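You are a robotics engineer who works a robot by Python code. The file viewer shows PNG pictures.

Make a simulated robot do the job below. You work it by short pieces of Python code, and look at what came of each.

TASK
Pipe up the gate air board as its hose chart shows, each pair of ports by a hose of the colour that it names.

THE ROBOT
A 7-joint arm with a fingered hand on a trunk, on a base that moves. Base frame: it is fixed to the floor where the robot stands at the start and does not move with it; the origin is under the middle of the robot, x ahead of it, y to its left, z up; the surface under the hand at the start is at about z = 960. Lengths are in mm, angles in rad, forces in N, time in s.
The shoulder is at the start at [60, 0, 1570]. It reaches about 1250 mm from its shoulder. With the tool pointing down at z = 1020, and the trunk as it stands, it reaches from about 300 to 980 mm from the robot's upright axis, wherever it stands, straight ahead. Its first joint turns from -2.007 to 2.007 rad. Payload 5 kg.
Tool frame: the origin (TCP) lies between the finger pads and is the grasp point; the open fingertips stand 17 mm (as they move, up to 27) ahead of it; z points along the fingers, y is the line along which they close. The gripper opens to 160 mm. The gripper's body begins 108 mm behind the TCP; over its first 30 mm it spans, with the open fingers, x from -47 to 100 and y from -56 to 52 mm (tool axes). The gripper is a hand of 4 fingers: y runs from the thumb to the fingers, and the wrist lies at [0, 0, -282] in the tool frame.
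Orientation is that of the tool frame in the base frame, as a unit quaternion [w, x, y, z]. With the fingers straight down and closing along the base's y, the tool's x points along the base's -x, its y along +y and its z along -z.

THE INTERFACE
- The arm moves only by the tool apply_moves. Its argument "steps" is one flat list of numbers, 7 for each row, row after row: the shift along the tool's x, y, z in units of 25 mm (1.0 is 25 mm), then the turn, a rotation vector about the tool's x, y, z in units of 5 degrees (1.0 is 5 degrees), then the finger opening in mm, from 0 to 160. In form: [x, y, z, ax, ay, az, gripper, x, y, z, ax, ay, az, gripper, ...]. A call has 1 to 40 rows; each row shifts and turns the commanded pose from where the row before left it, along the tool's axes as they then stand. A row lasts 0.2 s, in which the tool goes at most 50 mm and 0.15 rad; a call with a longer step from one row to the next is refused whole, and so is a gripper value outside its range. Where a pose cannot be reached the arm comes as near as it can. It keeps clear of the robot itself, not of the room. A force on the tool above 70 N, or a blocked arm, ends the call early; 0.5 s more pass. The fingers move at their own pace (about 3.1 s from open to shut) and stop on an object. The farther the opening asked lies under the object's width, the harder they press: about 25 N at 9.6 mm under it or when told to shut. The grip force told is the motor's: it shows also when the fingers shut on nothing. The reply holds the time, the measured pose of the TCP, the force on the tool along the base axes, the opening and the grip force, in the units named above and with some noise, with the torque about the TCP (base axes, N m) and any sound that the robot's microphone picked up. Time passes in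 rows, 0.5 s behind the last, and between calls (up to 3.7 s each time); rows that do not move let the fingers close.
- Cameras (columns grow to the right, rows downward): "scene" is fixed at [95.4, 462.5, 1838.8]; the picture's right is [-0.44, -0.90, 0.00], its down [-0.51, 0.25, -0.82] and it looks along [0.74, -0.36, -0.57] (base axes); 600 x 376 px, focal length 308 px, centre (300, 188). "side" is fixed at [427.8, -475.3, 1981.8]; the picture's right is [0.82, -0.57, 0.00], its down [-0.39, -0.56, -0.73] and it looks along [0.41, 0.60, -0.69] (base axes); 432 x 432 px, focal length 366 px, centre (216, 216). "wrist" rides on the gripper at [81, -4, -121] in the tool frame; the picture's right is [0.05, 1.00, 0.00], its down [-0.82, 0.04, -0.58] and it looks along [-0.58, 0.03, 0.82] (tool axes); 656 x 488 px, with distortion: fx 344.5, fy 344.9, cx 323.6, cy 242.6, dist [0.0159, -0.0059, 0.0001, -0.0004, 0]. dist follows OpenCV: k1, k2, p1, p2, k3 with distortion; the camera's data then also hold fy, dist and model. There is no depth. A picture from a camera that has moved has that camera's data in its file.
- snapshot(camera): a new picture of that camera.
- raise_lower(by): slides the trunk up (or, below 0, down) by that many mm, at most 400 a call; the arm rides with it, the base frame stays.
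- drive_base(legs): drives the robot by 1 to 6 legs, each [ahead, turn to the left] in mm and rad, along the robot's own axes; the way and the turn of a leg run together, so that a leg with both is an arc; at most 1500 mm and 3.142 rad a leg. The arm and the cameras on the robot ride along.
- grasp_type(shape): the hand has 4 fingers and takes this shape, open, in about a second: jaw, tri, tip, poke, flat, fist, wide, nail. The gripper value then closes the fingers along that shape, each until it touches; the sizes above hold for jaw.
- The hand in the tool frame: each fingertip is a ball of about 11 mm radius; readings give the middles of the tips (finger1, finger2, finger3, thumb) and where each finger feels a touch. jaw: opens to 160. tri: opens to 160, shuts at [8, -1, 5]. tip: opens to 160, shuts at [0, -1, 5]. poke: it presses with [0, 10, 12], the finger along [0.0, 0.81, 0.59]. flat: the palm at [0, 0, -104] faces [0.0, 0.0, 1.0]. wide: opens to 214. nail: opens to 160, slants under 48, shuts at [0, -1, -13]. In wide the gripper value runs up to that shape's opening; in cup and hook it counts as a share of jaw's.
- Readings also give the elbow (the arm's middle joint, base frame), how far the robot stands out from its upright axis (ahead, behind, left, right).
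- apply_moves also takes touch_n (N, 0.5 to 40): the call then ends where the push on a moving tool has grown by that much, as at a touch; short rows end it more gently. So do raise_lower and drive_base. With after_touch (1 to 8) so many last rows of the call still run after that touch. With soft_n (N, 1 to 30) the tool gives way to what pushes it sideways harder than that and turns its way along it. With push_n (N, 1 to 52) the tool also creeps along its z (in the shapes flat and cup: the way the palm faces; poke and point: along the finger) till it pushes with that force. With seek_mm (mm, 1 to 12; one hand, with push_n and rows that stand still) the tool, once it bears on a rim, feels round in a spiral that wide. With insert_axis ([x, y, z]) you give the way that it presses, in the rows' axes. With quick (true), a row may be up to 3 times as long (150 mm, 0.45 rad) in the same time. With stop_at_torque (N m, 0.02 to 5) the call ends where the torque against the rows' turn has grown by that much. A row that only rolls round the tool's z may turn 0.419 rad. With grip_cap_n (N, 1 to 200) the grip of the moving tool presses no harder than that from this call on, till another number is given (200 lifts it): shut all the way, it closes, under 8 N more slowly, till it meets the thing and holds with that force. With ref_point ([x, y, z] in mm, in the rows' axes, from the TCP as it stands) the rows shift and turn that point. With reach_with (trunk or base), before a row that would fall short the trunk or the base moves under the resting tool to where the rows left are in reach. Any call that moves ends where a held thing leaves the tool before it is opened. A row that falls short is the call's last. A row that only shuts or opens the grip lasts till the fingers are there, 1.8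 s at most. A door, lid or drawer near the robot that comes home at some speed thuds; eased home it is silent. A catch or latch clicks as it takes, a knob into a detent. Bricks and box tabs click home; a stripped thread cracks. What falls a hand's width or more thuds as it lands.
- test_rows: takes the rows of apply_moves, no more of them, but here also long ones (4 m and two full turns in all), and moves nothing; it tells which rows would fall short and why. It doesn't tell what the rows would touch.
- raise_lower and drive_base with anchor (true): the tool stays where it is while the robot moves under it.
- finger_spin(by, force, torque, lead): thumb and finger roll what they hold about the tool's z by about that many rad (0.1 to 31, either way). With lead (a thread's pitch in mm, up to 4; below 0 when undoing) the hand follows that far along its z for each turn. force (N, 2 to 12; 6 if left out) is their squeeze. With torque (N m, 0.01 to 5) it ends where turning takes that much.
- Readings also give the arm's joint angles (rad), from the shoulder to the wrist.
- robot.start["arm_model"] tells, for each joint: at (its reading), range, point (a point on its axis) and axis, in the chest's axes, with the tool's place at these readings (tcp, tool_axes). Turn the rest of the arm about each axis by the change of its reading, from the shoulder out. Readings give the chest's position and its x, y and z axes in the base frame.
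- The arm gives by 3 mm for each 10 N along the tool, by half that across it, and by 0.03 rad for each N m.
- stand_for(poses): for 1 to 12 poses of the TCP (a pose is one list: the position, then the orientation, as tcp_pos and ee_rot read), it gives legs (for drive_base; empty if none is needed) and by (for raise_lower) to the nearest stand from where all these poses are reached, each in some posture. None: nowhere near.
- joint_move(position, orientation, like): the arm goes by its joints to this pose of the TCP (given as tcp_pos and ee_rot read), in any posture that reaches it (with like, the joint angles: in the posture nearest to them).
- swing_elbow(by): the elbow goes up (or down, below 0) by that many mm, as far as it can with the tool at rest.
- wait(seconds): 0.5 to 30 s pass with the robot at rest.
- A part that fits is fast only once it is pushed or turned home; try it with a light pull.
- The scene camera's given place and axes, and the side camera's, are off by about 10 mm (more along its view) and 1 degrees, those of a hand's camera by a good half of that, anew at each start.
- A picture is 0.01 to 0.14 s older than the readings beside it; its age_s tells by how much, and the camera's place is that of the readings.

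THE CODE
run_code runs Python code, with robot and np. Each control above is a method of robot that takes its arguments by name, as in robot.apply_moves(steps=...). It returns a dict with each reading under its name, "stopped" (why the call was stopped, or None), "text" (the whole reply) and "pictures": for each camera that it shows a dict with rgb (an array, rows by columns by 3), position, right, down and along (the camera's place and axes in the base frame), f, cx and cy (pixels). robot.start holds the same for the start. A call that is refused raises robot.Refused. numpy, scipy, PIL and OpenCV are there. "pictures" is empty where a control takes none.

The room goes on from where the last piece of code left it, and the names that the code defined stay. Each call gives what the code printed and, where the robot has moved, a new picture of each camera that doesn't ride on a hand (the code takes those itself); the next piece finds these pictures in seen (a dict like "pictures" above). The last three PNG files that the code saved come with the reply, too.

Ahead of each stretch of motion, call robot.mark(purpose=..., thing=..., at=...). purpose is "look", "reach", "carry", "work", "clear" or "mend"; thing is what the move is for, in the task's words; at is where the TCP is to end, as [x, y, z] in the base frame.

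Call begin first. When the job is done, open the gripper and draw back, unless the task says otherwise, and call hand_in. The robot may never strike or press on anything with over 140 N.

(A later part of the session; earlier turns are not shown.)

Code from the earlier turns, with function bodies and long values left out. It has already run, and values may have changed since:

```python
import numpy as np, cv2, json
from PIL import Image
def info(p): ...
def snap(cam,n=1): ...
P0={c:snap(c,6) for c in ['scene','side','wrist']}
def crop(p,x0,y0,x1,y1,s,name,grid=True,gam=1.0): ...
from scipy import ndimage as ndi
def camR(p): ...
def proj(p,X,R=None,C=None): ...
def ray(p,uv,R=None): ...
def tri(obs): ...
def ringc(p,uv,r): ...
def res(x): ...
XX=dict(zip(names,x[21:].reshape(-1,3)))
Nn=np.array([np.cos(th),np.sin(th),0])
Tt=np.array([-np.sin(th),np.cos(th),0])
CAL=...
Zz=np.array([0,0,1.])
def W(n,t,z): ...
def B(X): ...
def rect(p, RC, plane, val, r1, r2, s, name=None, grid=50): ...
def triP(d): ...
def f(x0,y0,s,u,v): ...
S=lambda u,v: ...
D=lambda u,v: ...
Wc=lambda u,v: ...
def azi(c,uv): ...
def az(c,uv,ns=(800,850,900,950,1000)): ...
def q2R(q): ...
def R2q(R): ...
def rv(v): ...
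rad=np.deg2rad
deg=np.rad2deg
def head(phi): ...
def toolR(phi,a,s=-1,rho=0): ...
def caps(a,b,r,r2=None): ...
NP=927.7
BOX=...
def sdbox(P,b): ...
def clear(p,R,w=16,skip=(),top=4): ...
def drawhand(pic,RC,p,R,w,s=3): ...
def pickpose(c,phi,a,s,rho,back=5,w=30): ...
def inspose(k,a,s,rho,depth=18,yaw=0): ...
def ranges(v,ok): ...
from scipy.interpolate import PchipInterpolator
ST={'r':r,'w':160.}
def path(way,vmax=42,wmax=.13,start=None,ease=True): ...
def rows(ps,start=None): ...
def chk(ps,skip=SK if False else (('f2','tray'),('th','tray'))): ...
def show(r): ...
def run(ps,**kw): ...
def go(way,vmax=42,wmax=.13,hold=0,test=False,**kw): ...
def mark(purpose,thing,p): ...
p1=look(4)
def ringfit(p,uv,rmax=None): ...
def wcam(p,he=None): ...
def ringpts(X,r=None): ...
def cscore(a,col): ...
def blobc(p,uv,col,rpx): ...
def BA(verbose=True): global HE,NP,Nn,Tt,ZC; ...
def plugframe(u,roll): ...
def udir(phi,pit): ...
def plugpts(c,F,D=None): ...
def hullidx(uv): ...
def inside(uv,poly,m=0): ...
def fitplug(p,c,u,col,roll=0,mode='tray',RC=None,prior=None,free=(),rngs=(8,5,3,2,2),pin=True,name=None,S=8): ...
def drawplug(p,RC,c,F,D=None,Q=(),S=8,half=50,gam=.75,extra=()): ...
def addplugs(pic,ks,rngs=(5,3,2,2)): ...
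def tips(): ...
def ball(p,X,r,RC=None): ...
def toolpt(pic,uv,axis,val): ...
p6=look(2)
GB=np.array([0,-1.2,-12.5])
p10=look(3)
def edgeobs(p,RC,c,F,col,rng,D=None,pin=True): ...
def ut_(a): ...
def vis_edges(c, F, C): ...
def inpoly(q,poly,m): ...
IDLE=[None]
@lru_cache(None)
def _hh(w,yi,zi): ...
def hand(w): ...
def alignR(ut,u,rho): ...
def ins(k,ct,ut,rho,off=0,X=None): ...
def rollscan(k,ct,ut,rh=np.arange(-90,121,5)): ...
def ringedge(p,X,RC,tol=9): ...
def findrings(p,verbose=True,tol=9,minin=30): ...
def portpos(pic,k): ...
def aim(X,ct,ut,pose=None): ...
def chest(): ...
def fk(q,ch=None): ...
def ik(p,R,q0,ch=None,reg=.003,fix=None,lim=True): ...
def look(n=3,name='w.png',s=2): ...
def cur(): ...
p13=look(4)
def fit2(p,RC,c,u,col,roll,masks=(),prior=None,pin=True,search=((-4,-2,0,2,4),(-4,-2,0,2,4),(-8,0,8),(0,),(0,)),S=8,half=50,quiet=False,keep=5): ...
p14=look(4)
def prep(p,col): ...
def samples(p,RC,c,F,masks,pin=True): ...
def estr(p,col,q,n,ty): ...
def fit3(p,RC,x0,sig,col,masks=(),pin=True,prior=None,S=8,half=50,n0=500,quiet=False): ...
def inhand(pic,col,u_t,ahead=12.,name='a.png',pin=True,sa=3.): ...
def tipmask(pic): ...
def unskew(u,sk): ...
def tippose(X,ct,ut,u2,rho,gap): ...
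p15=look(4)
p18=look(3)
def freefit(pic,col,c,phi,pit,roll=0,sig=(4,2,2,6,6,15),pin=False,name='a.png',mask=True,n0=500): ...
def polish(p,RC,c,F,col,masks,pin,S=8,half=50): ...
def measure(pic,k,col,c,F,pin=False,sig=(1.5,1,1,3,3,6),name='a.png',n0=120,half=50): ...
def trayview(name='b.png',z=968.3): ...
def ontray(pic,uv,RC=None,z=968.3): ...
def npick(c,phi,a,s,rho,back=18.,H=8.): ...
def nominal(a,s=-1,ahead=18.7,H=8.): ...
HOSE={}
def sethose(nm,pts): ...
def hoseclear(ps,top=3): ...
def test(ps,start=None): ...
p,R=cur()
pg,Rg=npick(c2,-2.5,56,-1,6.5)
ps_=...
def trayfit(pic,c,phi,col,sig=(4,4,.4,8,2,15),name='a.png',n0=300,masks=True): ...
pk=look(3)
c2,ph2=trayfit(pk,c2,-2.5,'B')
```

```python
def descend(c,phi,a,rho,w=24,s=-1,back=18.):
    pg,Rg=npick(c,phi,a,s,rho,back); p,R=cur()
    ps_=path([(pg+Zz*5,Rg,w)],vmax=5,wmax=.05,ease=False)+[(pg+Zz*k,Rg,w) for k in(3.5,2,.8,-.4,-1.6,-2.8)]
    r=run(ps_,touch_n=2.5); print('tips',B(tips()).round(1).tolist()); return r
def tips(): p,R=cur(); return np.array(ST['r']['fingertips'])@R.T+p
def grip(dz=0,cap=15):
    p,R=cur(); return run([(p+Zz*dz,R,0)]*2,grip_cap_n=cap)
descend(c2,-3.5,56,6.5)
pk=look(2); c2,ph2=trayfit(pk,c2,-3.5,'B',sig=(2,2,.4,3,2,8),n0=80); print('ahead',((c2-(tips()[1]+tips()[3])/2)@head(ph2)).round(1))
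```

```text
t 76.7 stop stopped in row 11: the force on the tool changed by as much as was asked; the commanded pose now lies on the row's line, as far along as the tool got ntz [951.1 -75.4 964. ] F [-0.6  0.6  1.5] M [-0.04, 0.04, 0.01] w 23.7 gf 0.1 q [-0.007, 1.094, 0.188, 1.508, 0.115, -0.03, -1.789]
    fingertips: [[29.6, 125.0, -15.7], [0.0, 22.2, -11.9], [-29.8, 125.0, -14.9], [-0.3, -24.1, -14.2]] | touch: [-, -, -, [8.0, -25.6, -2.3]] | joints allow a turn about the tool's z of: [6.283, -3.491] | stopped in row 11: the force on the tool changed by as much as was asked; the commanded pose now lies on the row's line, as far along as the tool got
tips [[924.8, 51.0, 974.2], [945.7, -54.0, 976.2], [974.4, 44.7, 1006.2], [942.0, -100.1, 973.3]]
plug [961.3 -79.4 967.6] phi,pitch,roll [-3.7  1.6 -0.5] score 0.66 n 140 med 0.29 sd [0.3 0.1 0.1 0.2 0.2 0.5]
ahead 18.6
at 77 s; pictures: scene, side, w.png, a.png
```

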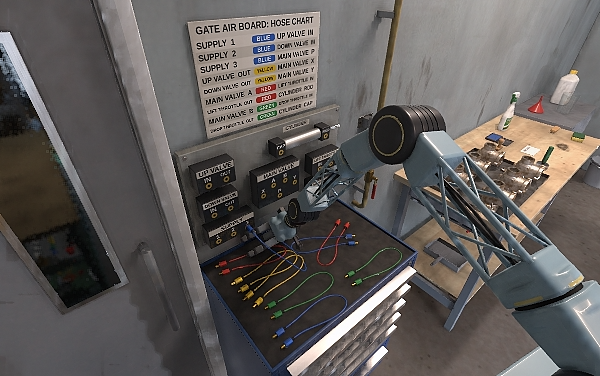

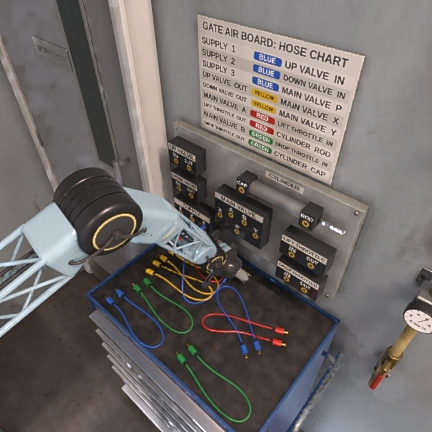

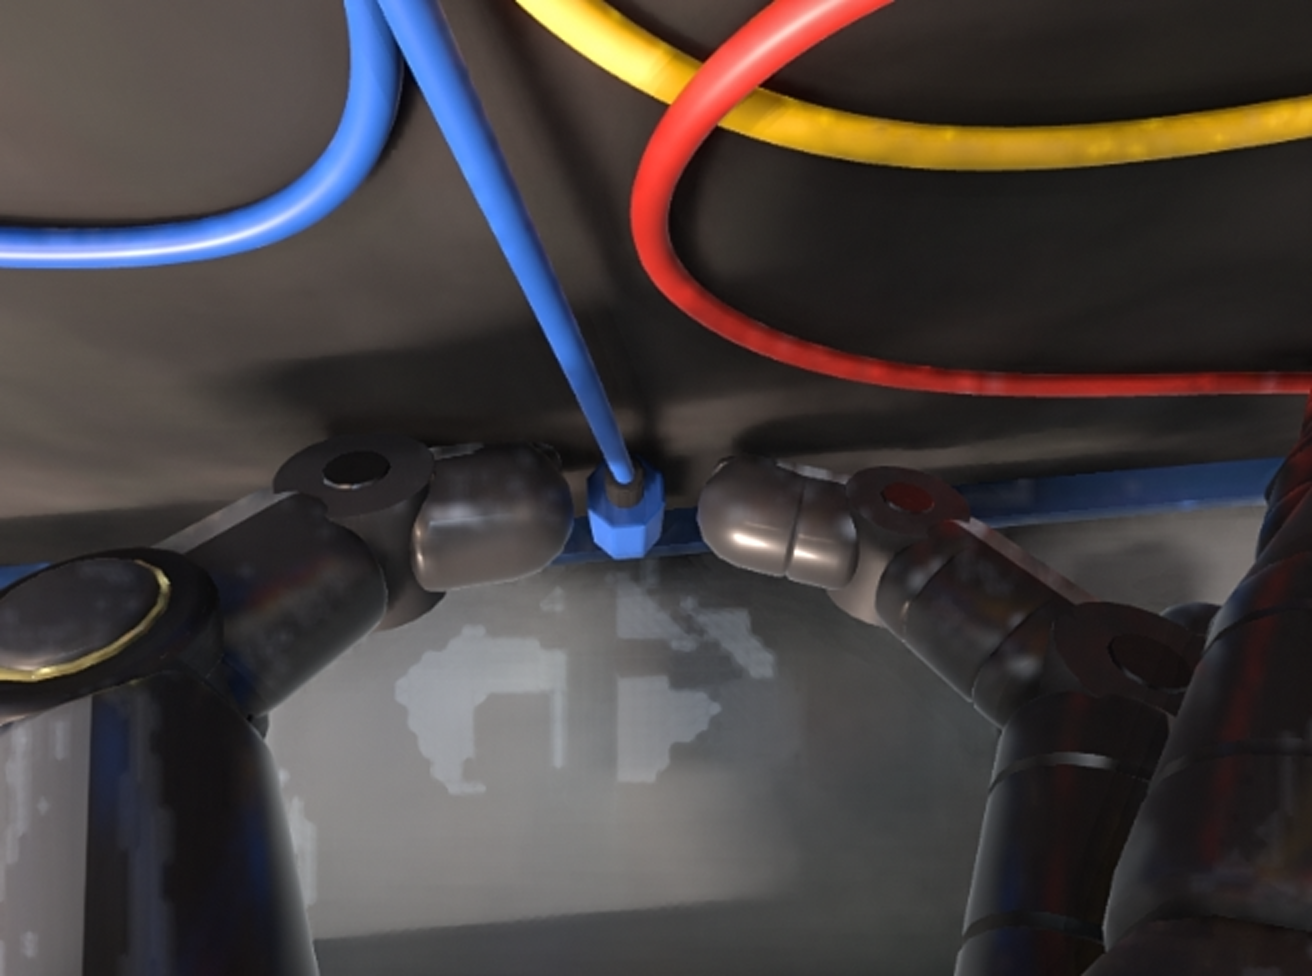

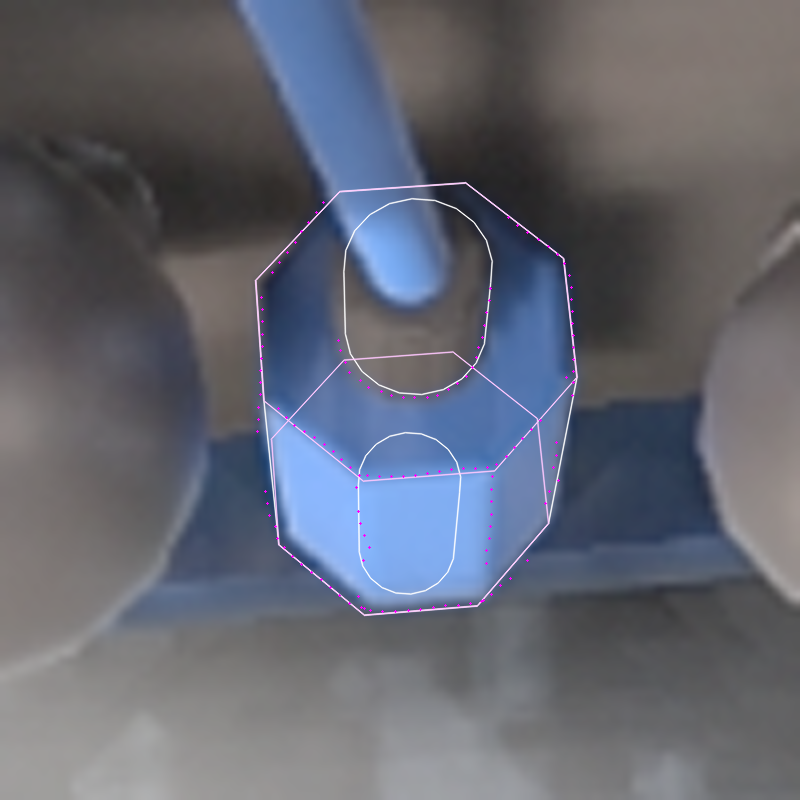

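```python
HOSE['B2']=HOSE['B2'][:32]
c_t,u_t=nominal(56,H=7.5); p,R=cur()
pi_,Ri=ins('P',c_t,u_t,-42)
ST['w']=0
way=[(p+W(-5,0,10),R,0),(p+W(-45,-15,50),toolR(-3,56,-1,0),0),(pi_+W(-62,-8,-45),toolR(0,56,-1,-32),0),(pi_-Nn*40,Ri,0)]
ps_=[(p,R,0),(p,R,0)]+path(way,vmax=26,wmax=.11)
if test(ps_+path([(pi_+Nn*3,Ri,0)],start=ps_[-1][:2],vmax=10)):
    mark('carry','blue hose plug to MAIN VALVE P',pi_)
    run(ps_,grip_cap_n=15)
    pk=look(4); findrings(pk); ct,ut=inhand(pk,'B',u_t,18.7,pin=False); XP=portpos(pk,'P'); aim(XP,ct,ut)
```

```text
20 rows [(-17.9, 'f1', 'tray', 0), (1.2, 'f3', 'wall', 0), (6.5, 'f3', 'MAIN', 19), (7.6, 'f3', 'rimB', 0)] 
 hoses [(31.2, 'f1', 'B2', 8), (32.7, 'f3', 'B2', 8), (57.1, 'f2', 'B2', 7)] 
 every row is in reach
t 81.3 stop None ntz [ 863.1  -93.3 1171.6] F [ 0.  -0.4 -0.8] M [-0.06, -0.08, -0.02] w 5.6 gf 6.6 q [-1.061, 1.059, -1.005, 1.838, 0.305, 0.066, -1.728]
    fingertips: [[29.9, 92.8, 5.3], [-0.8, 12.8, -11.3], [-30.1, 94.0, 5.3], [-0.5, -18.2, -12.7]] | touch: [-, [-5.2, 5.9, -2.6], -, [-3.7, -9.8, -1.1]] | joints allow a turn about the tool's z of: [5.585, -2.793]
X [-1.3  0.1] dr0.4 n48; A [-2.4 -0. ] dr0.1 n48; B(bad) [-2.8  0. ] dr0.2 n27; P [-2.1 -0.3] dr0.0 n32; LI [-2.3 -0.6] dr-0.0 n45; LO [-2.6 -0.6] dr0.1 n38; TI [-2. -0.] dr0.1 n48; 
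plug [ 876.2  -93.8 1174.8] phi,pitch,roll [0.6 0.5 3.4] score 0.61 n 92 med 0.2 sd [0.5 0.  0.1 0.2 0.2 0.5]
in tool: c [-13.1  -1.8   6.8] a -56.9 skew 0.2 roll -0.6 | ahead,below,side [20.6  8.9  0.8] tip [-35.2  -1.7  21.2]
port P [ 926.6  -94.  1176.5] shift [-0.5 -0.9  0.8] ['X', 'A', 'P', 'LI', 'LO', 'TI']
pin tip - port (n,t,z) [-24.    0.5  -1.4] yaw,pitch 0.6 0.5
at 82 s; pictures: scene, side, w.png, a.png
```

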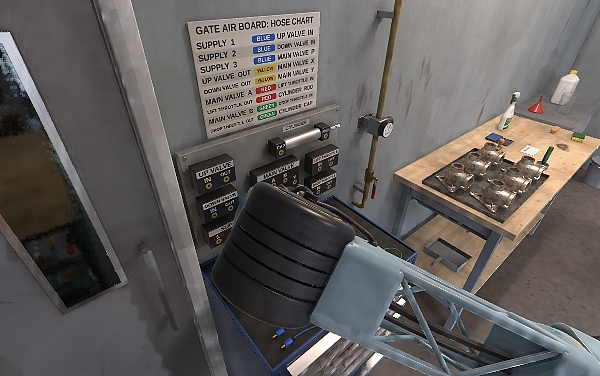

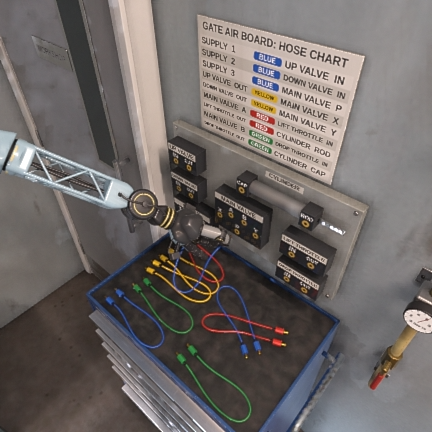

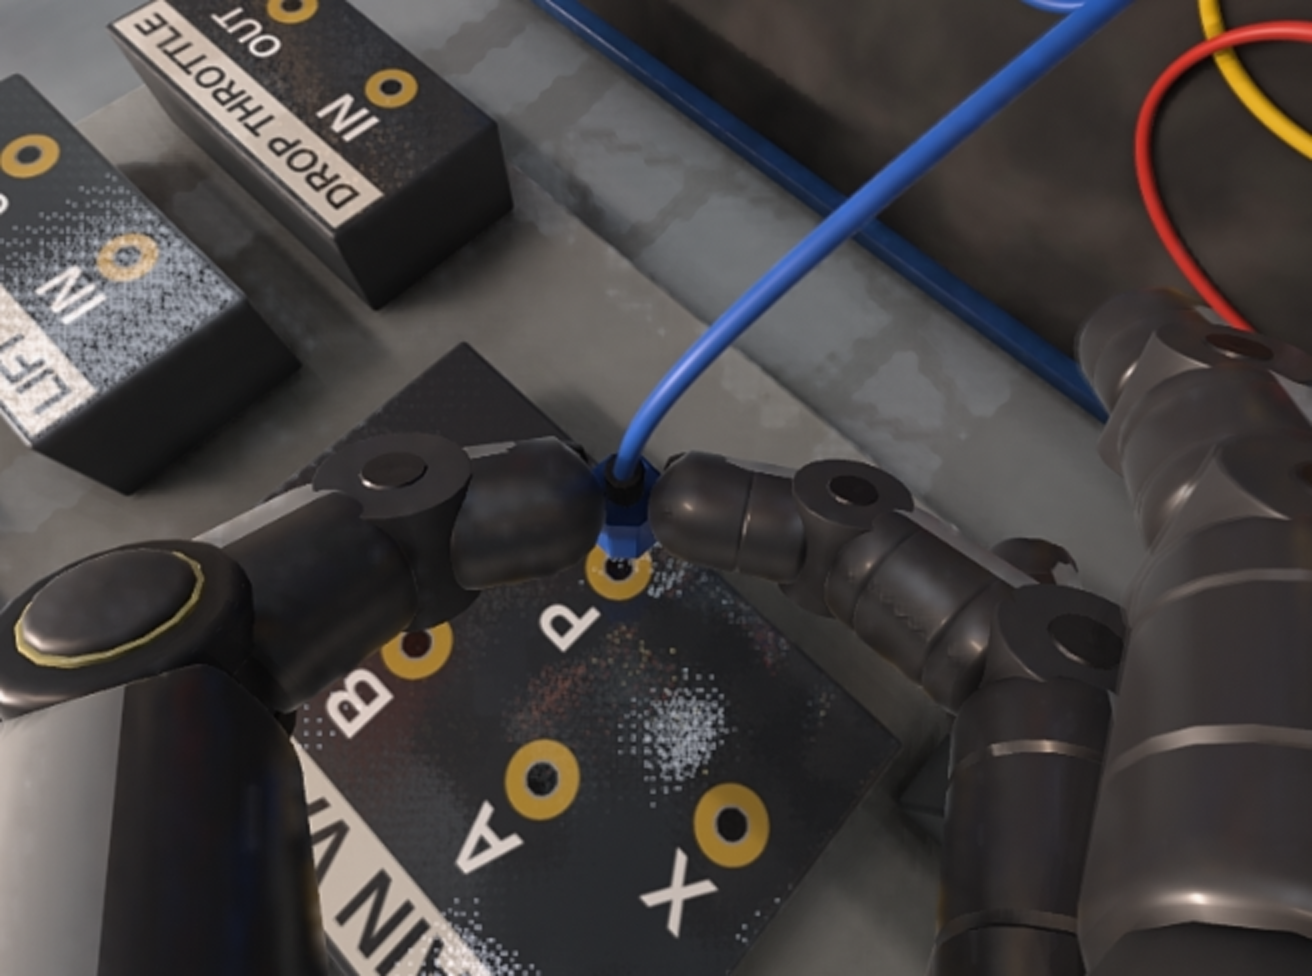

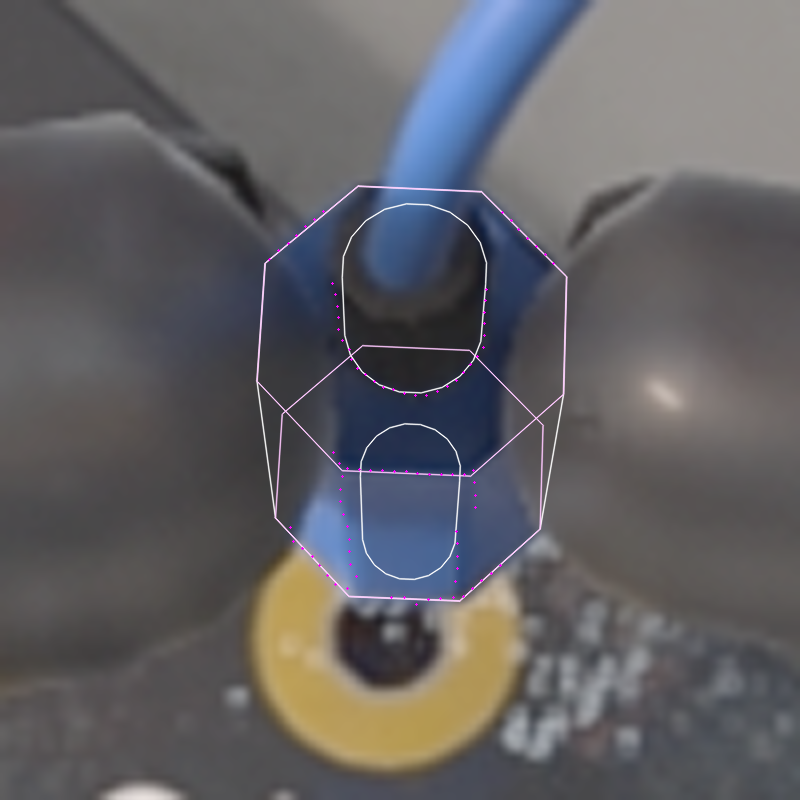

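```python
def toface(X,ct,ut,gap=3.,turn=True,vmax=7):
    p,R=cur(); u=R@ut; w_=np.cross(u,Nn); R1=rv(w_)@R if turn else R; tt=ct+ut*26.4
    q=X-Nn*gap-R1@tt; ps_=path([(q,R1,0)],vmax=vmax,wmax=.04); return run(ps_+[ps_[-1]],touch_n=5)
def check(k,col,ct,ut,name='a.png',pin=False,sig=(1.2,.8,.8,2.5,2.5,6),n0=100):
    pk=look(4,None); p,R=pk['tcp']; u=R@ut; F0=plugframe(u,0); y=R[:,1]; ro=(deg(np.arctan2(y@F0[:,2],y@F0[:,1]))+22.5)%45-22.5
    X,c,F=measure(pk,k,col,p+R@ct,plugframe(u,rad(ro)),pin,sig,name,n0); return X,R.T@(c-p),R.T@F[:,0]
mark('work','blue hose plug into MAIN VALVE P',pi_)
toface(XP,ct,ut); XP,ct,ut=check('P','B',ct,ut)
```

```text
t 83.5 stop None ntz [ 884.1  -94.8 1173.5] F [ 0.5  0.3 -1. ] M [-0.02, 0.02, 0.0] w 5.6 gf 6.6 q [-1.042, 1.086, -1.014, 1.77, 0.375, 0.122, -1.784]
    fingertips: [[30.3, 95.3, 5.8], [-0.8, 12.8, -11.3], [-30.1, 94.0, 5.3], [-0.5, -18.2, -12.7]] | touch: [-, [-4.6, 6.2, -2.8], -, [-4.7, -9.9, -1.2]] | joints allow a turn about the tool's z of: [5.585, -2.618]
X [-0.   0.8] dr0.5 n48; A [-1.5  0.4] dr0.2 n48; P(bad) [-1.  -0.1] dr0.1 n23; LI [-1.3 -0.6] dr-0.0 n48; TI [-0.8 -0. ] dr0.1 n48; 
port P [ 926.6  -93.3 1176.1] shift [-0.5 -0.1  0.4] ['X', 'A', 'LI', 'TI']
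plug [ 897.1  -93.4 1176.5] phi,pitch,roll [0.6 0.6 3.4] score 0.62 n 95 med 0.28 sd [0.4 0.  0.1 0.2 0.2 0.5]
tip-port [-3.1  0.2  0.6] ahead 20.2
at 83 s; pictures: scene, side, a.png
```

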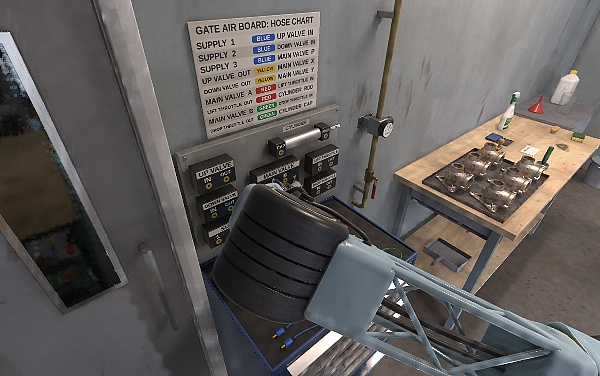

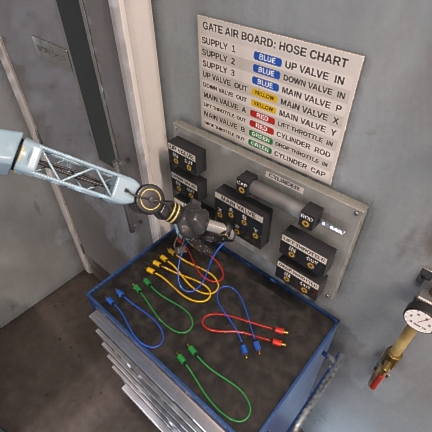

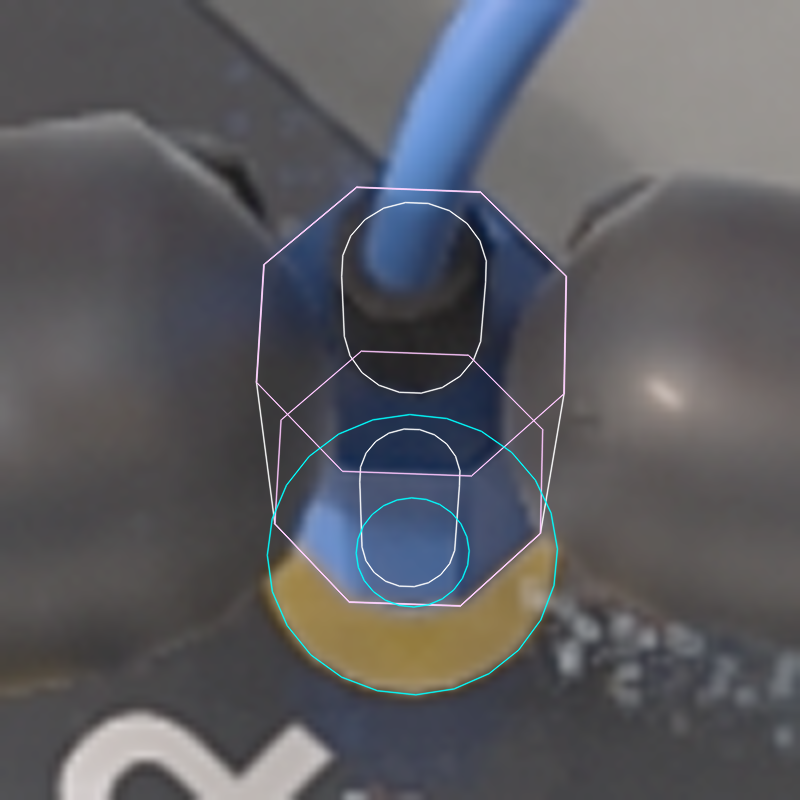

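```python
def pushin(X,ct,ut,bias=(0,0),yawto=0.,f1=5,f2=14):
    p,R=cur(); tip=p+R@(ct+ut*26.4); d=X+W(0,*bias)-tip; gap=d@Nn; d-=Nn*gap
    ks=np.linspace(0,gap+6,max(3,int((gap+6)/1.6)+1))[1:]
    r=run([(p+d,R,0)]+[(p+d+Nn*k,R,0) for k in ks],touch_n=f1)
    if r['stopped']: print('stopped at depth about',((cur()[0]-p)@Nn-gap).round(1)); return False
    return home(ct,ut,8.4,yawto,f2)
def home(ct,ut,left=8.4,yawto=0.,f2=14):
    p,R=cur(); piv=p+R@(ct-ut*8); ps_=[]
    ax=np.cross(R[:,1],R@ut); ax/=np.linalg.norm(ax)
    for k in np.arange(1.6,left+5.1,1.6):
        Q=rv(-ax*rad(yawto)*min(1,k/left)); ps_.append((piv+Q@(p-piv)+Nn*k,Q@R,0))
    r=run(ps_+[ps_[-1]],touch_n=f2); return 'snap' in r['text']
ok=pushin(XP,ct,ut,bias=(0,.2)); print(ok)
XP,ct,ut=check('P','B',ct,ut,sig=(2,1,1,4,4,8))
```

```text
t 85.2 stop None ntz [ 890.2  -93.8 1172.8] F [-2.5 -0.1 -0.7] M [0.03, 0.02, 0.02] w 6.0 gf 11.6 q [-1.031, 1.094, -1.012, 1.745, 0.374, 0.134, -1.78]
    fingertips: [[30.3, 95.3, 5.8], [-0.8, 12.8, -11.3], [-30.1, 94.0, 5.3], [-0.5, -18.2, -12.7]] | touch: [-, [-3.3, 5.6, -2.0], -, [-4.7, -9.4, -0.5]] | joints allow a turn about the tool's z of: [5.585, -2.618]
t 87.2 stop None ntz [ 903.2  -92.9 1173.7] F [-8.5 -1.  -0.5] M [0.0, -0.02, -0.01] w 6.0 gf 15.0 q [-1.019, 1.107, -1.014, 1.712, 0.37, 0.154, -1.773]
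    fingertips: [[30.3, 95.3, 5.8], [-0.8, 12.8, -11.3], [-30.7, 95.2, 3.5], [-0.5, -18.2, -12.7]] | touch: [-, [-3.7, 6.5, -2.5], -, [-4.3, -9.8, -1.9]] | joints allow a turn about the tool's z of: [5.585, -2.618] | heard: snap
True
X [-0.5 -0.1] dr0.4 n48; A [-1.1 -0.1] dr0.0 n48; Y [-0.5  0.5] dr0.2 n39; LI [0.5 1.4] dr-0.0 n42; 
port P [ 927.4  -93.3 1175.9] shift [ 0.4 -0.2  0.2] ['X', 'A', 'Y', 'LI']
plug [ 914.6  -93.3 1176.5] phi,pitch,roll [-1.6 -0.6  2.6] score 0.61 n 92 med 0.26 sd [0.5 0.  0.1 0.2 0.2 0.5]
tip-port [13.6 -0.7  0.2] ahead 17.9
at 87 s; pictures: scene, side, a.png
```

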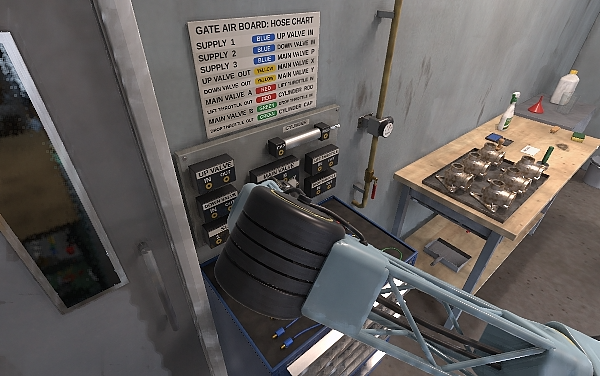

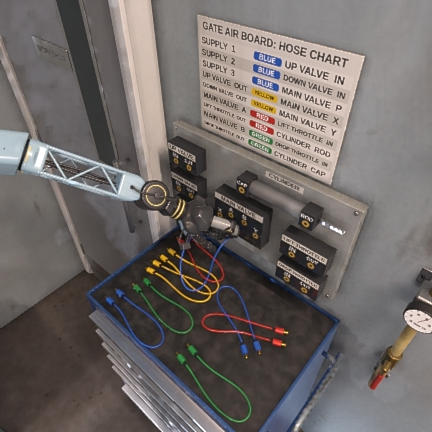

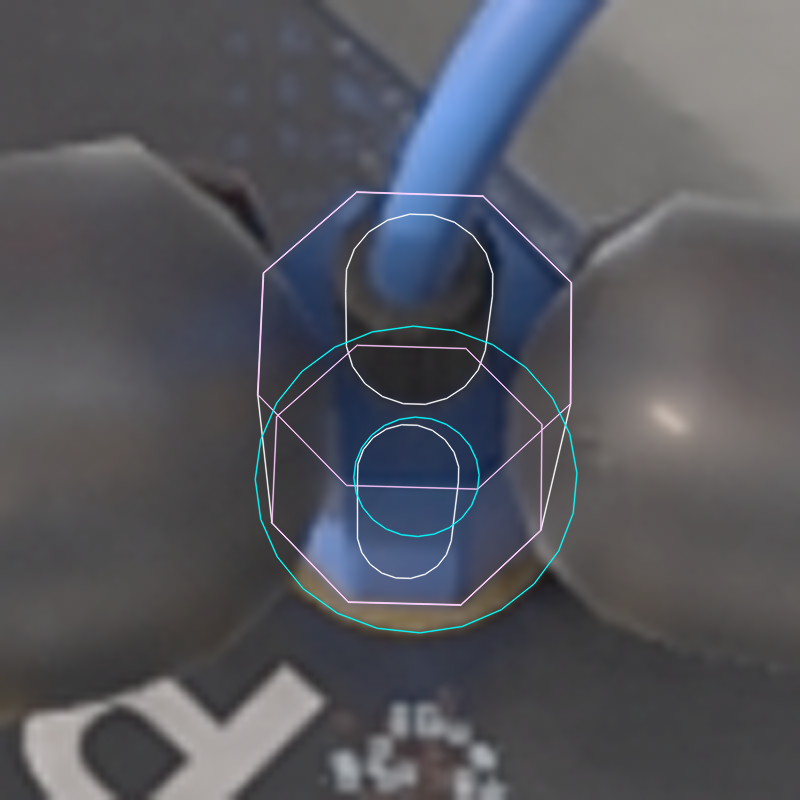

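```python
DONE=['S3','P']
nn=np.arange(1020,800,-.25); tt_=np.arange(400,180,-.25); T_,N_=np.meshgrid(tt_,nn)
acc=np.zeros(T_.shape+(3,)); cols=[(1,0,0),(0,1,0),(0,.4,1),(1,1,0),(1,0,1),(0,1,1),(1,.5,0)]
views=[(P0['scene'],CAL['scene'],(1500,1600,1700)),(snap('side',3),CAL['side'],(1450,1500,1550)),(p1,wcam(p1),(1180,1230,1280)),(p10,wcam(p10),(1050,1070,1090)),(p13,wcam(p13),(1030,1050,1070)),(p14,wcam(p14),(1100,1130,1160)),(p6,wcam(p6),(1060,1090,1120))]
for (pic,RC,zs),cl in zip(views,cols):
    Y=pic['rgb'].astype(np.float32).mean(2); E=0
    for z in zs:
        X=N_[...,None]*Nn+T_[...,None]*Tt+z*Zz; uv=proj(pic,X.reshape(-1,3),*RC).reshape(T_.shape+(2,)).astype(np.float32)
        E=E+cv2.remap(Y,uv[...,0],uv[...,1],cv2.INTER_CUBIC,borderMode=cv2.BORDER_REPLICATE)/len(zs)
    g=ndi.gaussian_gradient_magnitude(E,3); g=np.clip(g/np.percentile(g,97),0,1)**1.5; acc+=g[...,None]*np.array(cl)*.6
im=(np.clip(acc,0,1)*255).astype(np.uint8)
for t in range(200,400,20): cv2.putText(im,str(t),(int((400-t)*4)-12,12),0,.4,(255,255,255),1); cv2.line(im,(int((400-t)*4),14),(int((400-t)*4),880),(50,50,50),1)
for n in range(820,1020,20): cv2.putText(im,str(n),(0,int((1020-n)*4)+4),0,.4,(255,255,255),1); cv2.line(im,(30,int((1020-n)*4)),(880,int((1020-n)*4)),(50,50,50),1)
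Image.fromarray(im).save('a.png')
```

```text
at 87 s; pictures: a.png
```

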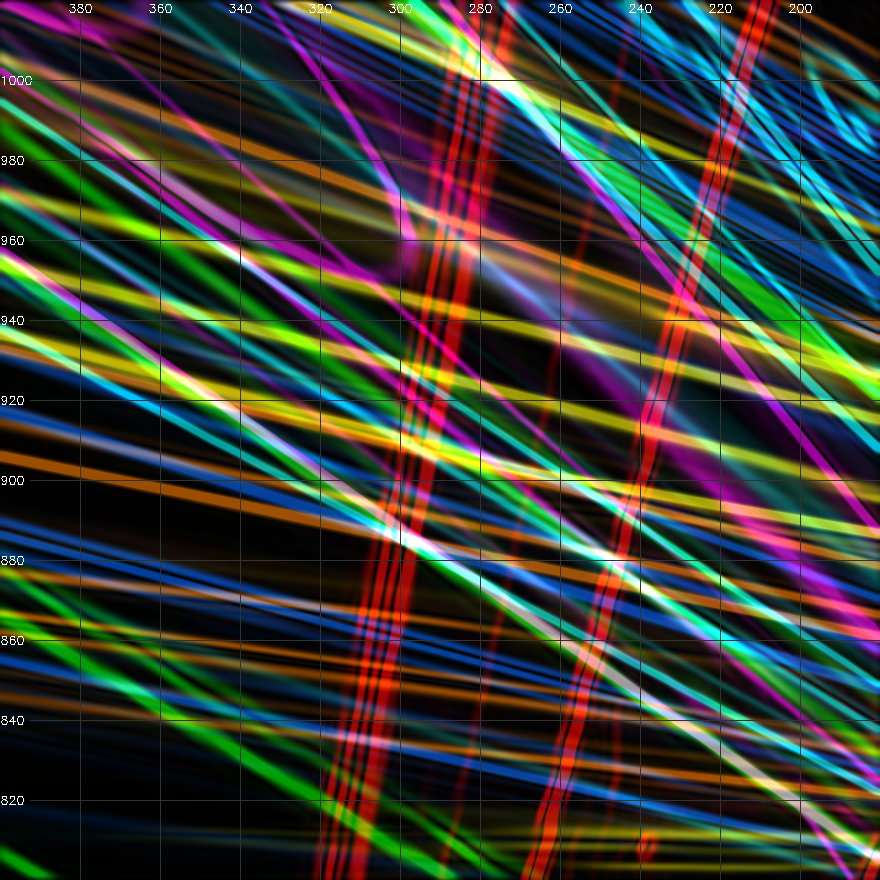

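```python
BOX['frame']=(879,901,243,303,0,2200); BOX['jamb']=(900,1000,274,330,0,2200); BOX['door']=(895,1000,303,1200,0,2200)
def scan2(k,a,done,rh=np.arange(-90,131,5),s=-1):
    global DONE
    old=DONE; DONE=done; c_t,u_t=nominal(a,s,19.5); res={}
    for sk in(0,-6):
        v=[]
        for ro in rh:
            R=alignR(unskew(u_t,sk),Nn,ro); p=XX[k]-Nn*24-R@(c_t-u_t*12)
            c=[x for x in clear(p,R,10,top=10) if not(x[1] in('nails','f2','th') and x[0]>4 and not x[2].startswith('plug'))]; v.append(c[0][0])
        res[sk]=ranges(rh,np.array(v)>(3 if sk==0 else 1))
    DONE=old; return res
order=['S3','P','A','LI','S2','DI','S1','UI','DO','Y','X','UO','TI','B','TO','CAP','LO','ROD']
for i,k in list(enumerate(order))[2:]:
    print(k,[(a,scan2(k,a,order[:i])) for a in(48,58)])
for phi in(60,55,50,45,40):
    for a,rho in((45,8),(52,7),(60,6)): print(phi,a,clear(*npick(XX['R1b'],phi,a,-1,rho,back=12,H=8.5),26,(('th','tray'),('f2','tray'),('nails','tray'),('f1','tray')),3))
```

```text
A [(48, {0: [(-90, -75), (-35, 20), (45, 65), (115, 115)], -6: [(-90, -60), (-45, -45), (-35, 70), (120, 130)]}), (58, {0: [(-90, -75), (-35, 20), (50, 65), (115, 115)], -6: [(-90, -60), (-40, 65), (120, 130)]})]
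LI [(48, {0: [(-65, -45), (25, 115)], -6: [(-65, -30), (30, 130)]}), (58, {0: [(-60, -45), (30, 115)], -6: [(-60, -25), (30, 130)]})]
S2 [(48, {0: [(-90, -30), (110, 110)], -6: [(-90, 0)]}), (58, {0: [(-90, -30)], -6: [(-90, 0), (55, 55)]})]
DI [(48, {0: [], -6: [(60, 60), (125, 130)]}), (58, {0: [], -6: [(60, 60), (130, 130)]})]
S1 [(48, {0: [], -6: [(-90, -85)]}), (58, {0: [], -6: []})]
UI [(48, {0: [(65, 115)], -6: [(60, 130)]}), (58, {0: [(60, 115)], -6: [(55, 130)]})]
DO [(48, {0: [(110, 130)], -6: [(5, 10), (40, 45), (110, 130)]}), (58, {0: [(115, 130)], -6: [(5, 10), (45, 45), (55, 55), (115, 130)]})]
Y [(48, {0: [(-90, -70), (105, 120)], -6: [(-90, -55), (-45, -40), (75, 130)]}), (58, {0: [(-90, -80), (110, 115)], -6: [(-90, -65), (-45, -45), (80, 95), (105, 130)]})]
X [(48, {0: [(35, 35), (55, 55)], -6: [(-90, -80), (35, 35), (75, 100)]}), (58, {0: [(35, 35)], -6: [(-90, -75), (75, 100)]})]
UO [(48, {0: [(40, 130)], -6: [(5, 10), (40, 130)]}), (58, {0: [(45, 130)], -6: [(5, 10), (45, 130)]})]
TI [(48, {0: [(-90, 30)], -6: [(-90, 50)]}), (58, {0: [(-90, 15)], -6: [(-90, 30)]})]
B [(48, {0: [(95, 115)], -6: [(-70, -60), (100, 120)]}), (58, {0: [(100, 115)], -6: [(105, 120)]})]
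TO [(48, {0: [(-90, -50), (40, 40), (115, 120)], -6: [(-90, -40), (40, 55), (115, 125)]}), (58, {0: [(-90, -55), (120, 125)], -6: [(-90, -45), (45, 55), (120, 125)]})]
CAP [(48, {0: [(-25, 130)], -6: [(-25, 130)]}), (58, {0: [(-25, 130)], -6: [(-25, 130)]})]
LO [(48, {0: [(40, 130)], -6: [(40, 130)]}), (58, {0: [(45, 130)], -6: [(45, 130)]})]
Traceback (most recent call last):
  File "code68", line 15, in <module>
    print(k,[(a,scan2(k,a,order[:i])) for a in(48,58)])
                ~~~~~^^^^^^^^^^^^^^^
  File "code68", line 10, in scan2
    c=[x for x in clear(p,R,10,top=10) if not(x[1] in('nails','f2','th') and x[0]>4 and not x[2].startswith('plug'))]; v.append(c[0][0])
                                                                                                                                ~^^^
IndexError: list index out of range
at 87 s; pictures: none, as the robot has not moved
```

```python
def cmin(p,R,w):
    c=[x for x in clear(p,R,w,top=30) if not(x[1] in('nails','f2','th') and x[0]>4 and not x[2].startswith('plug'))]; return c[0]
def scan2(k,a,done,rh=np.arange(-90,131,5),s=-1):
    global DONE
    old=DONE; DONE=done; c_t,u_t=nominal(a,s,19.5); d=[];t=[]
    for ro in rh:
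        R=alignR(u_t,Nn,ro); d.append(cmin(XX[k]-Nn*12-R@c_t,R,10)[0])
        R=alignR(unskew(u_t,-3.5),Nn,ro); a1=cmin(XX[k]-Nn*(24+9)-R@(c_t-u_t*12),R,10)[0]
        IDLE[0]=(124,-15); a2=cmin(XX[k]-Nn*(24+6)-R@(c_t-u_t*12),R,4)[0]; IDLE[0]=None; t.append(min(a1,a2))
    DONE=old; return 'direct',ranges(rh,np.array(d)>3),'2stage',ranges(rh,np.array(t)>.5)
for i,k in list(enumerate(order))[2:]: print(k,scan2(k,56,order[:i]))
for phi in(60,55,50,45,40):
    for a,rho in((45,8),(52,7),(60,6)): print(phi,a,clear(*npick(XX['R1b'],phi,a,-1,rho,back=12,H=8.5),26,(('th','tray'),('f2','tray'),('nails','tray'),('f1','tray')),3))
```

```text
A ('direct', [(-90, -75), (-40, 20), (45, 65), (115, 115)], '2stage', [(-90, 75), (115, 130)])
LI ('direct', [(-60, -45), (30, 115)], '2stage', [(-70, -25), (25, 130)])
S2 ('direct', [(-90, -30)], '2stage', [(-85, -20), (55, 55), (110, 110)])
DI ('direct', [], '2stage', [(50, 70), (125, 130)])
S1 ('direct', [], '2stage', [])
UI ('direct', [(60, 115)], '2stage', [(50, 130)])
DO ('direct', [(110, 130)], '2stage', [(-10, 25), (110, 130)])
Y ('direct', [(-90, -80), (105, 120)], '2stage', [(-90, -35), (55, 130)])
X ('direct', [(35, 35)], '2stage', [(35, 100)])
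UO ('direct', [(45, 130)], '2stage', [(-10, 130)])
TI ('direct', [(-90, 20)], '2stage', [(-85, 40)])
B ('direct', [(100, 115)], '2stage', [(-85, -65), (35, 35), (95, 125)])
TO ('direct', [(-90, -55), (120, 125)], '2stage', [(-85, 20), (115, 125)])
CAP ('direct', [(-25, 130)], '2stage', [(-25, 130)])
LO ('direct', [(45, 130)], '2stage', [(-25, 20), (35, 130)])
ROD ('direct', [(-50, -25), (25, 130)], '2stage', [(-55, 130)])
60 45 [(-7.0, 'body', 'plugS3'), (-5.9, 'wrist', 'plugS3'), (-5.7, 'body', 'SUP')]
60 52 [(-14.6, 'wrist', 'plugS3'), (-13.0, 'body', 'SUP'), (-12.4, 'body', 'plugS2')]
60 60 [(-27.2, 'body', 'plugS2'), (-20.5, 'body', 'SUP'), (-14.1, 'wrist', 'plugS2')]
55 45 [(-6.7, 'body', 'plugS3'), (1.7, 'body', 'plugS2'), (2.4, 'body', 'SUP')]
55 52 [(-13.8, 'body', 'plugS2'), (-6.6, 'body', 'SUP'), (-5.4, 'wrist', 'plugS3')]
55 60 [(-27.2, 'body', 'plugS2'), (-16.8, 'body', 'SUP'), (-11.4, 'wrist', 'plugS2')]
50 45 [(-6.1, 'body', 'plugS3'), (-6.1, 'f1', 'rimL'), (2.7, 'body', 'plugS2')]
50 52 [(-13.5, 'body', 'plugS2'), (-4.4, 'f1', 'rimL'), (-1.8, 'body', 'plugS3')]
50 60 [(-26.3, 'body', 'plugS2'), (-12.0, 'body', 'SUP'), (-7.4, 'wrist', 'plugS2')]
45 45 [(-6.7, 'f1', 'rimL'), (-3.8, 'body', 'plugS3'), (4.8, 'body', 'plugS2')]
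45 52 [(-9.6, 'body', 'plugS2'), (-6.1, 'f1', 'rimL'), (-0.7, 'body', 'plugS3')]
45 60 [(-21.4, 'body', 'plugS2'), (-6.7, 'body', 'SUP'), (-4.8, 'f1', 'rimL')]
40 45 [(-4.1, 'f1', 'rimL'), (1.7, 'body', 'plugS3'), (8.0, 'body', 'plugS2')]
40 52 [(-5.0, 'f1', 'rimL'), (-4.6, 'body', 'plugS2'), (1.5, 'body', 'plugS3')]
40 60 [(-17.9, 'body', 'plugS2'), (-4.6, 'f1', 'rimL'), (-1.4, 'body', 'SUP')]
at 87 s; pictures: none, as the robot has not moved
```

```python
DONE=['S3','P']
out=[]
for phi in(30,35,40,45,50,55):
    b=[]
    for a in(40,44,48,52,56,60):
        for rho in(8,11,14,17):
            c=clear(*npick(XX['R1b'],phi,a,-1,rho,back=9,H=11),28,(('th','tray'),('f2','tray'),('nails','tray')),3); b.append((c[0][0],a,rho,c))
    b.sort(reverse=True); print(phi,b[0]); print('   ',b[1])
rect(p13,wcam(p13),'z',968.3,(-100,240),(830,1000),4,'a.png')
c1,F1,im=fit3(p18,wcam(p18),np.r_[XX['R1a'],80,0,0],[3,3,.4,6,2,15],'R',n0=200)
c1,F1,im=fit3(p15,wcam(p15),np.r_[XX['R1b'],78,0,0],[3,3,.4,6,2,15],'R',n0=200); Image.fromarray(im).save('b.png')
```

```text
30 (4.4, 40, 11, [(4.4, 'f3', 'frame'), (7.6, 'f1', 'rimL'), (8.4, 'cam', 'tray')])
    (4.0, 44, 8, [(4.0, 'f1', 'rimL'), (4.3, 'f3', 'frame'), (12.3, 'f1', 'tray')])
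35 (8.2, 40, 14, [(8.2, 'cam', 'tray'), (10.6, 'body', 'plugS3'), (11.1, 'f1', 'rimL')])
    (7.9, 40, 17, [(7.9, 'cam', 'tray'), (9.9, 'f3', 'frame'), (10.7, 'body', 'plugS3')])
40 (6.3, 40, 17, [(6.3, 'body', 'plugS3'), (7.9, 'cam', 'tray'), (15.1, 'f1', 'rimL')])
    (4.9, 40, 14, [(4.9, 'body', 'plugS3'), (8.2, 'cam', 'tray'), (9.2, 'f1', 'rimL')])
45 (4.3, 40, 17, [(4.3, 'body', 'plugS3'), (7.9, 'cam', 'tray'), (13.8, 'f1', 'rimL')])
    (1.6, 40, 14, [(1.6, 'body', 'plugS3'), (7.3, 'f1', 'rimL'), (8.2, 'cam', 'tray')])
50 (1.2, 40, 14, [(1.2, 'body', 'plugS3'), (7.3, 'f1', 'rimL'), (8.2, 'cam', 'tray')])
    (0.5, 40, 17, [(0.5, 'body', 'plugS3'), (7.9, 'cam', 'tray'), (9.3, 'body', 'SUP')])
55 (-1.2, 40, 17, [(-1.2, 'body', 'plugS3'), (0.5, 'wrist', 'plugS3'), (2.2, 'body', 'SUP')])
    (-1.6, 40, 11, [(-1.6, 'body', 'plugS3'), (3.5, 'f1', 'rimL'), (5.0, 'body', 'SUP')])
plug [950.4 147.4 968.8] phi,pitch,roll [78.1  1.6 -3.5] score 0.69 n 161 med 0.34 sd [0.2 0.3 0.2 0.2 0.2 0.4]
plug [912.4 156.9 968.3] phi,pitch,roll [76.7 -0.1 -0.7] score 0.7 n 153 med 0.37 sd [0.2 0.3 0.2 0.2 0.2 0.4]
at 87 s; pictures: a.png, b.png
```

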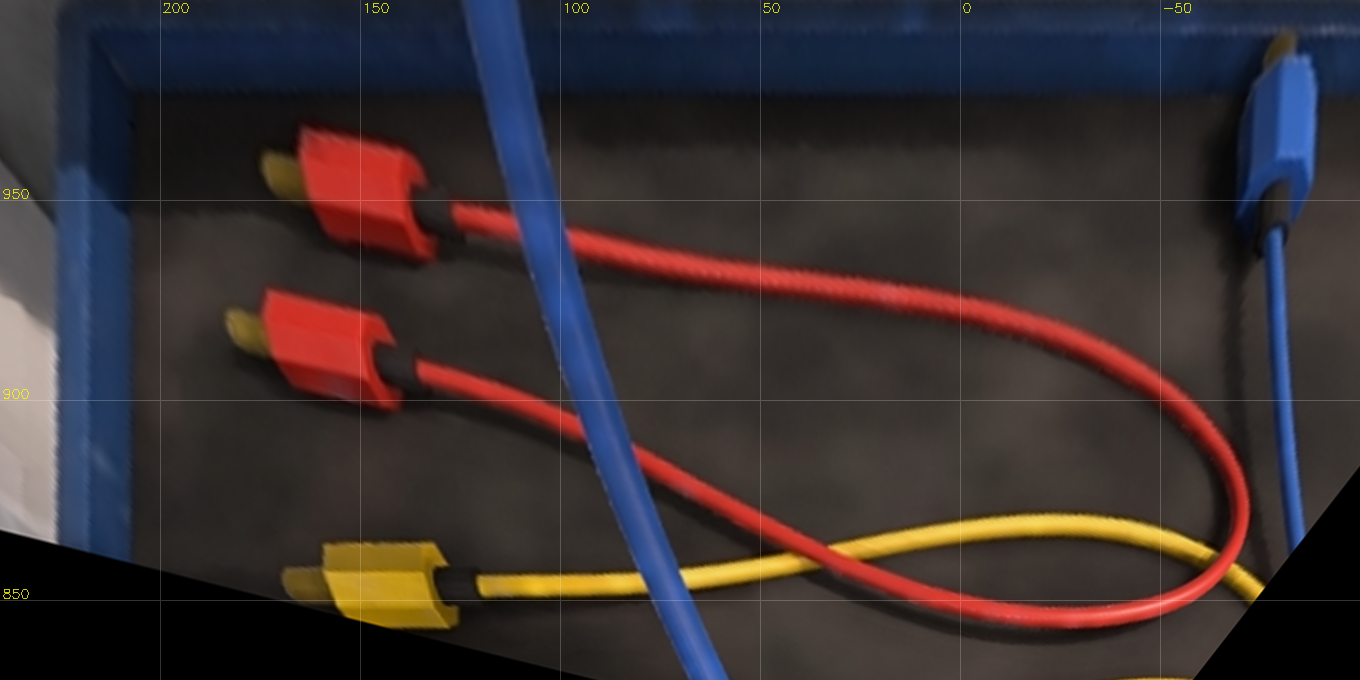

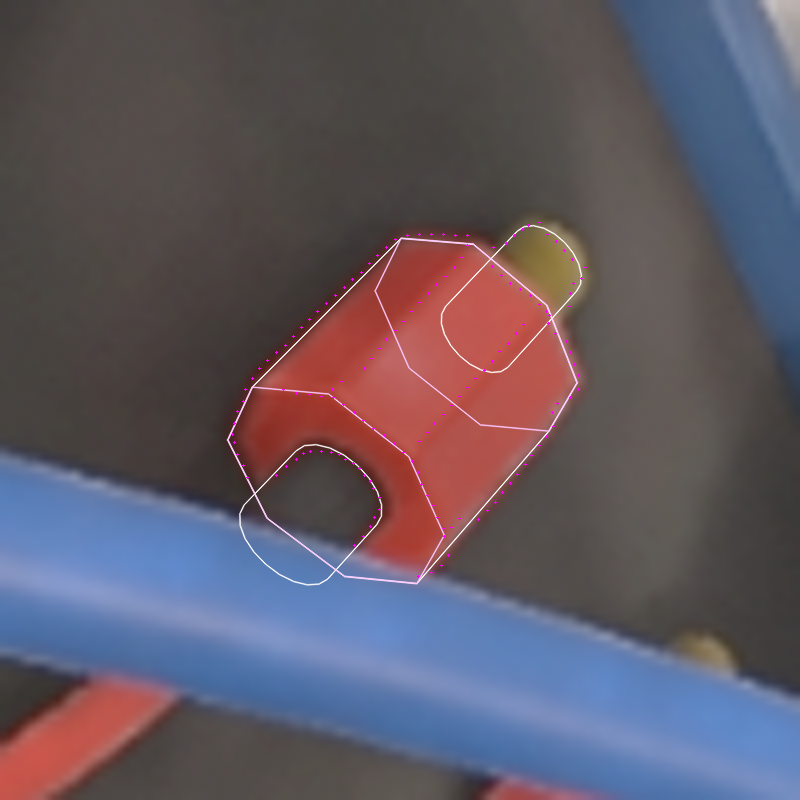

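```python
import inspect, time
names='snap crop rect trayview proj ray wcam ontray look findrings portpos fit3 freefit trayfit inhand measure check aim toface pushin home descend grip tips cur head toolR npick nominal ut_ alignR ins unskew tippose hand clear cmin chk rollscan scan2 sethose hoseclear path rows run go test mark show fk ik chest R2q q2R rv W B'.split()
ps_=snap('scene',4); pd_=snap('side',4)
crop(ps_,0,0,600,376,2,'a.png',grid=False); crop(pd_,0,0,432,432,2,'b.png',grid=False)
pk=look(3)
```

```text
at 87 s; pictures: a.png, b.png, w.png
```

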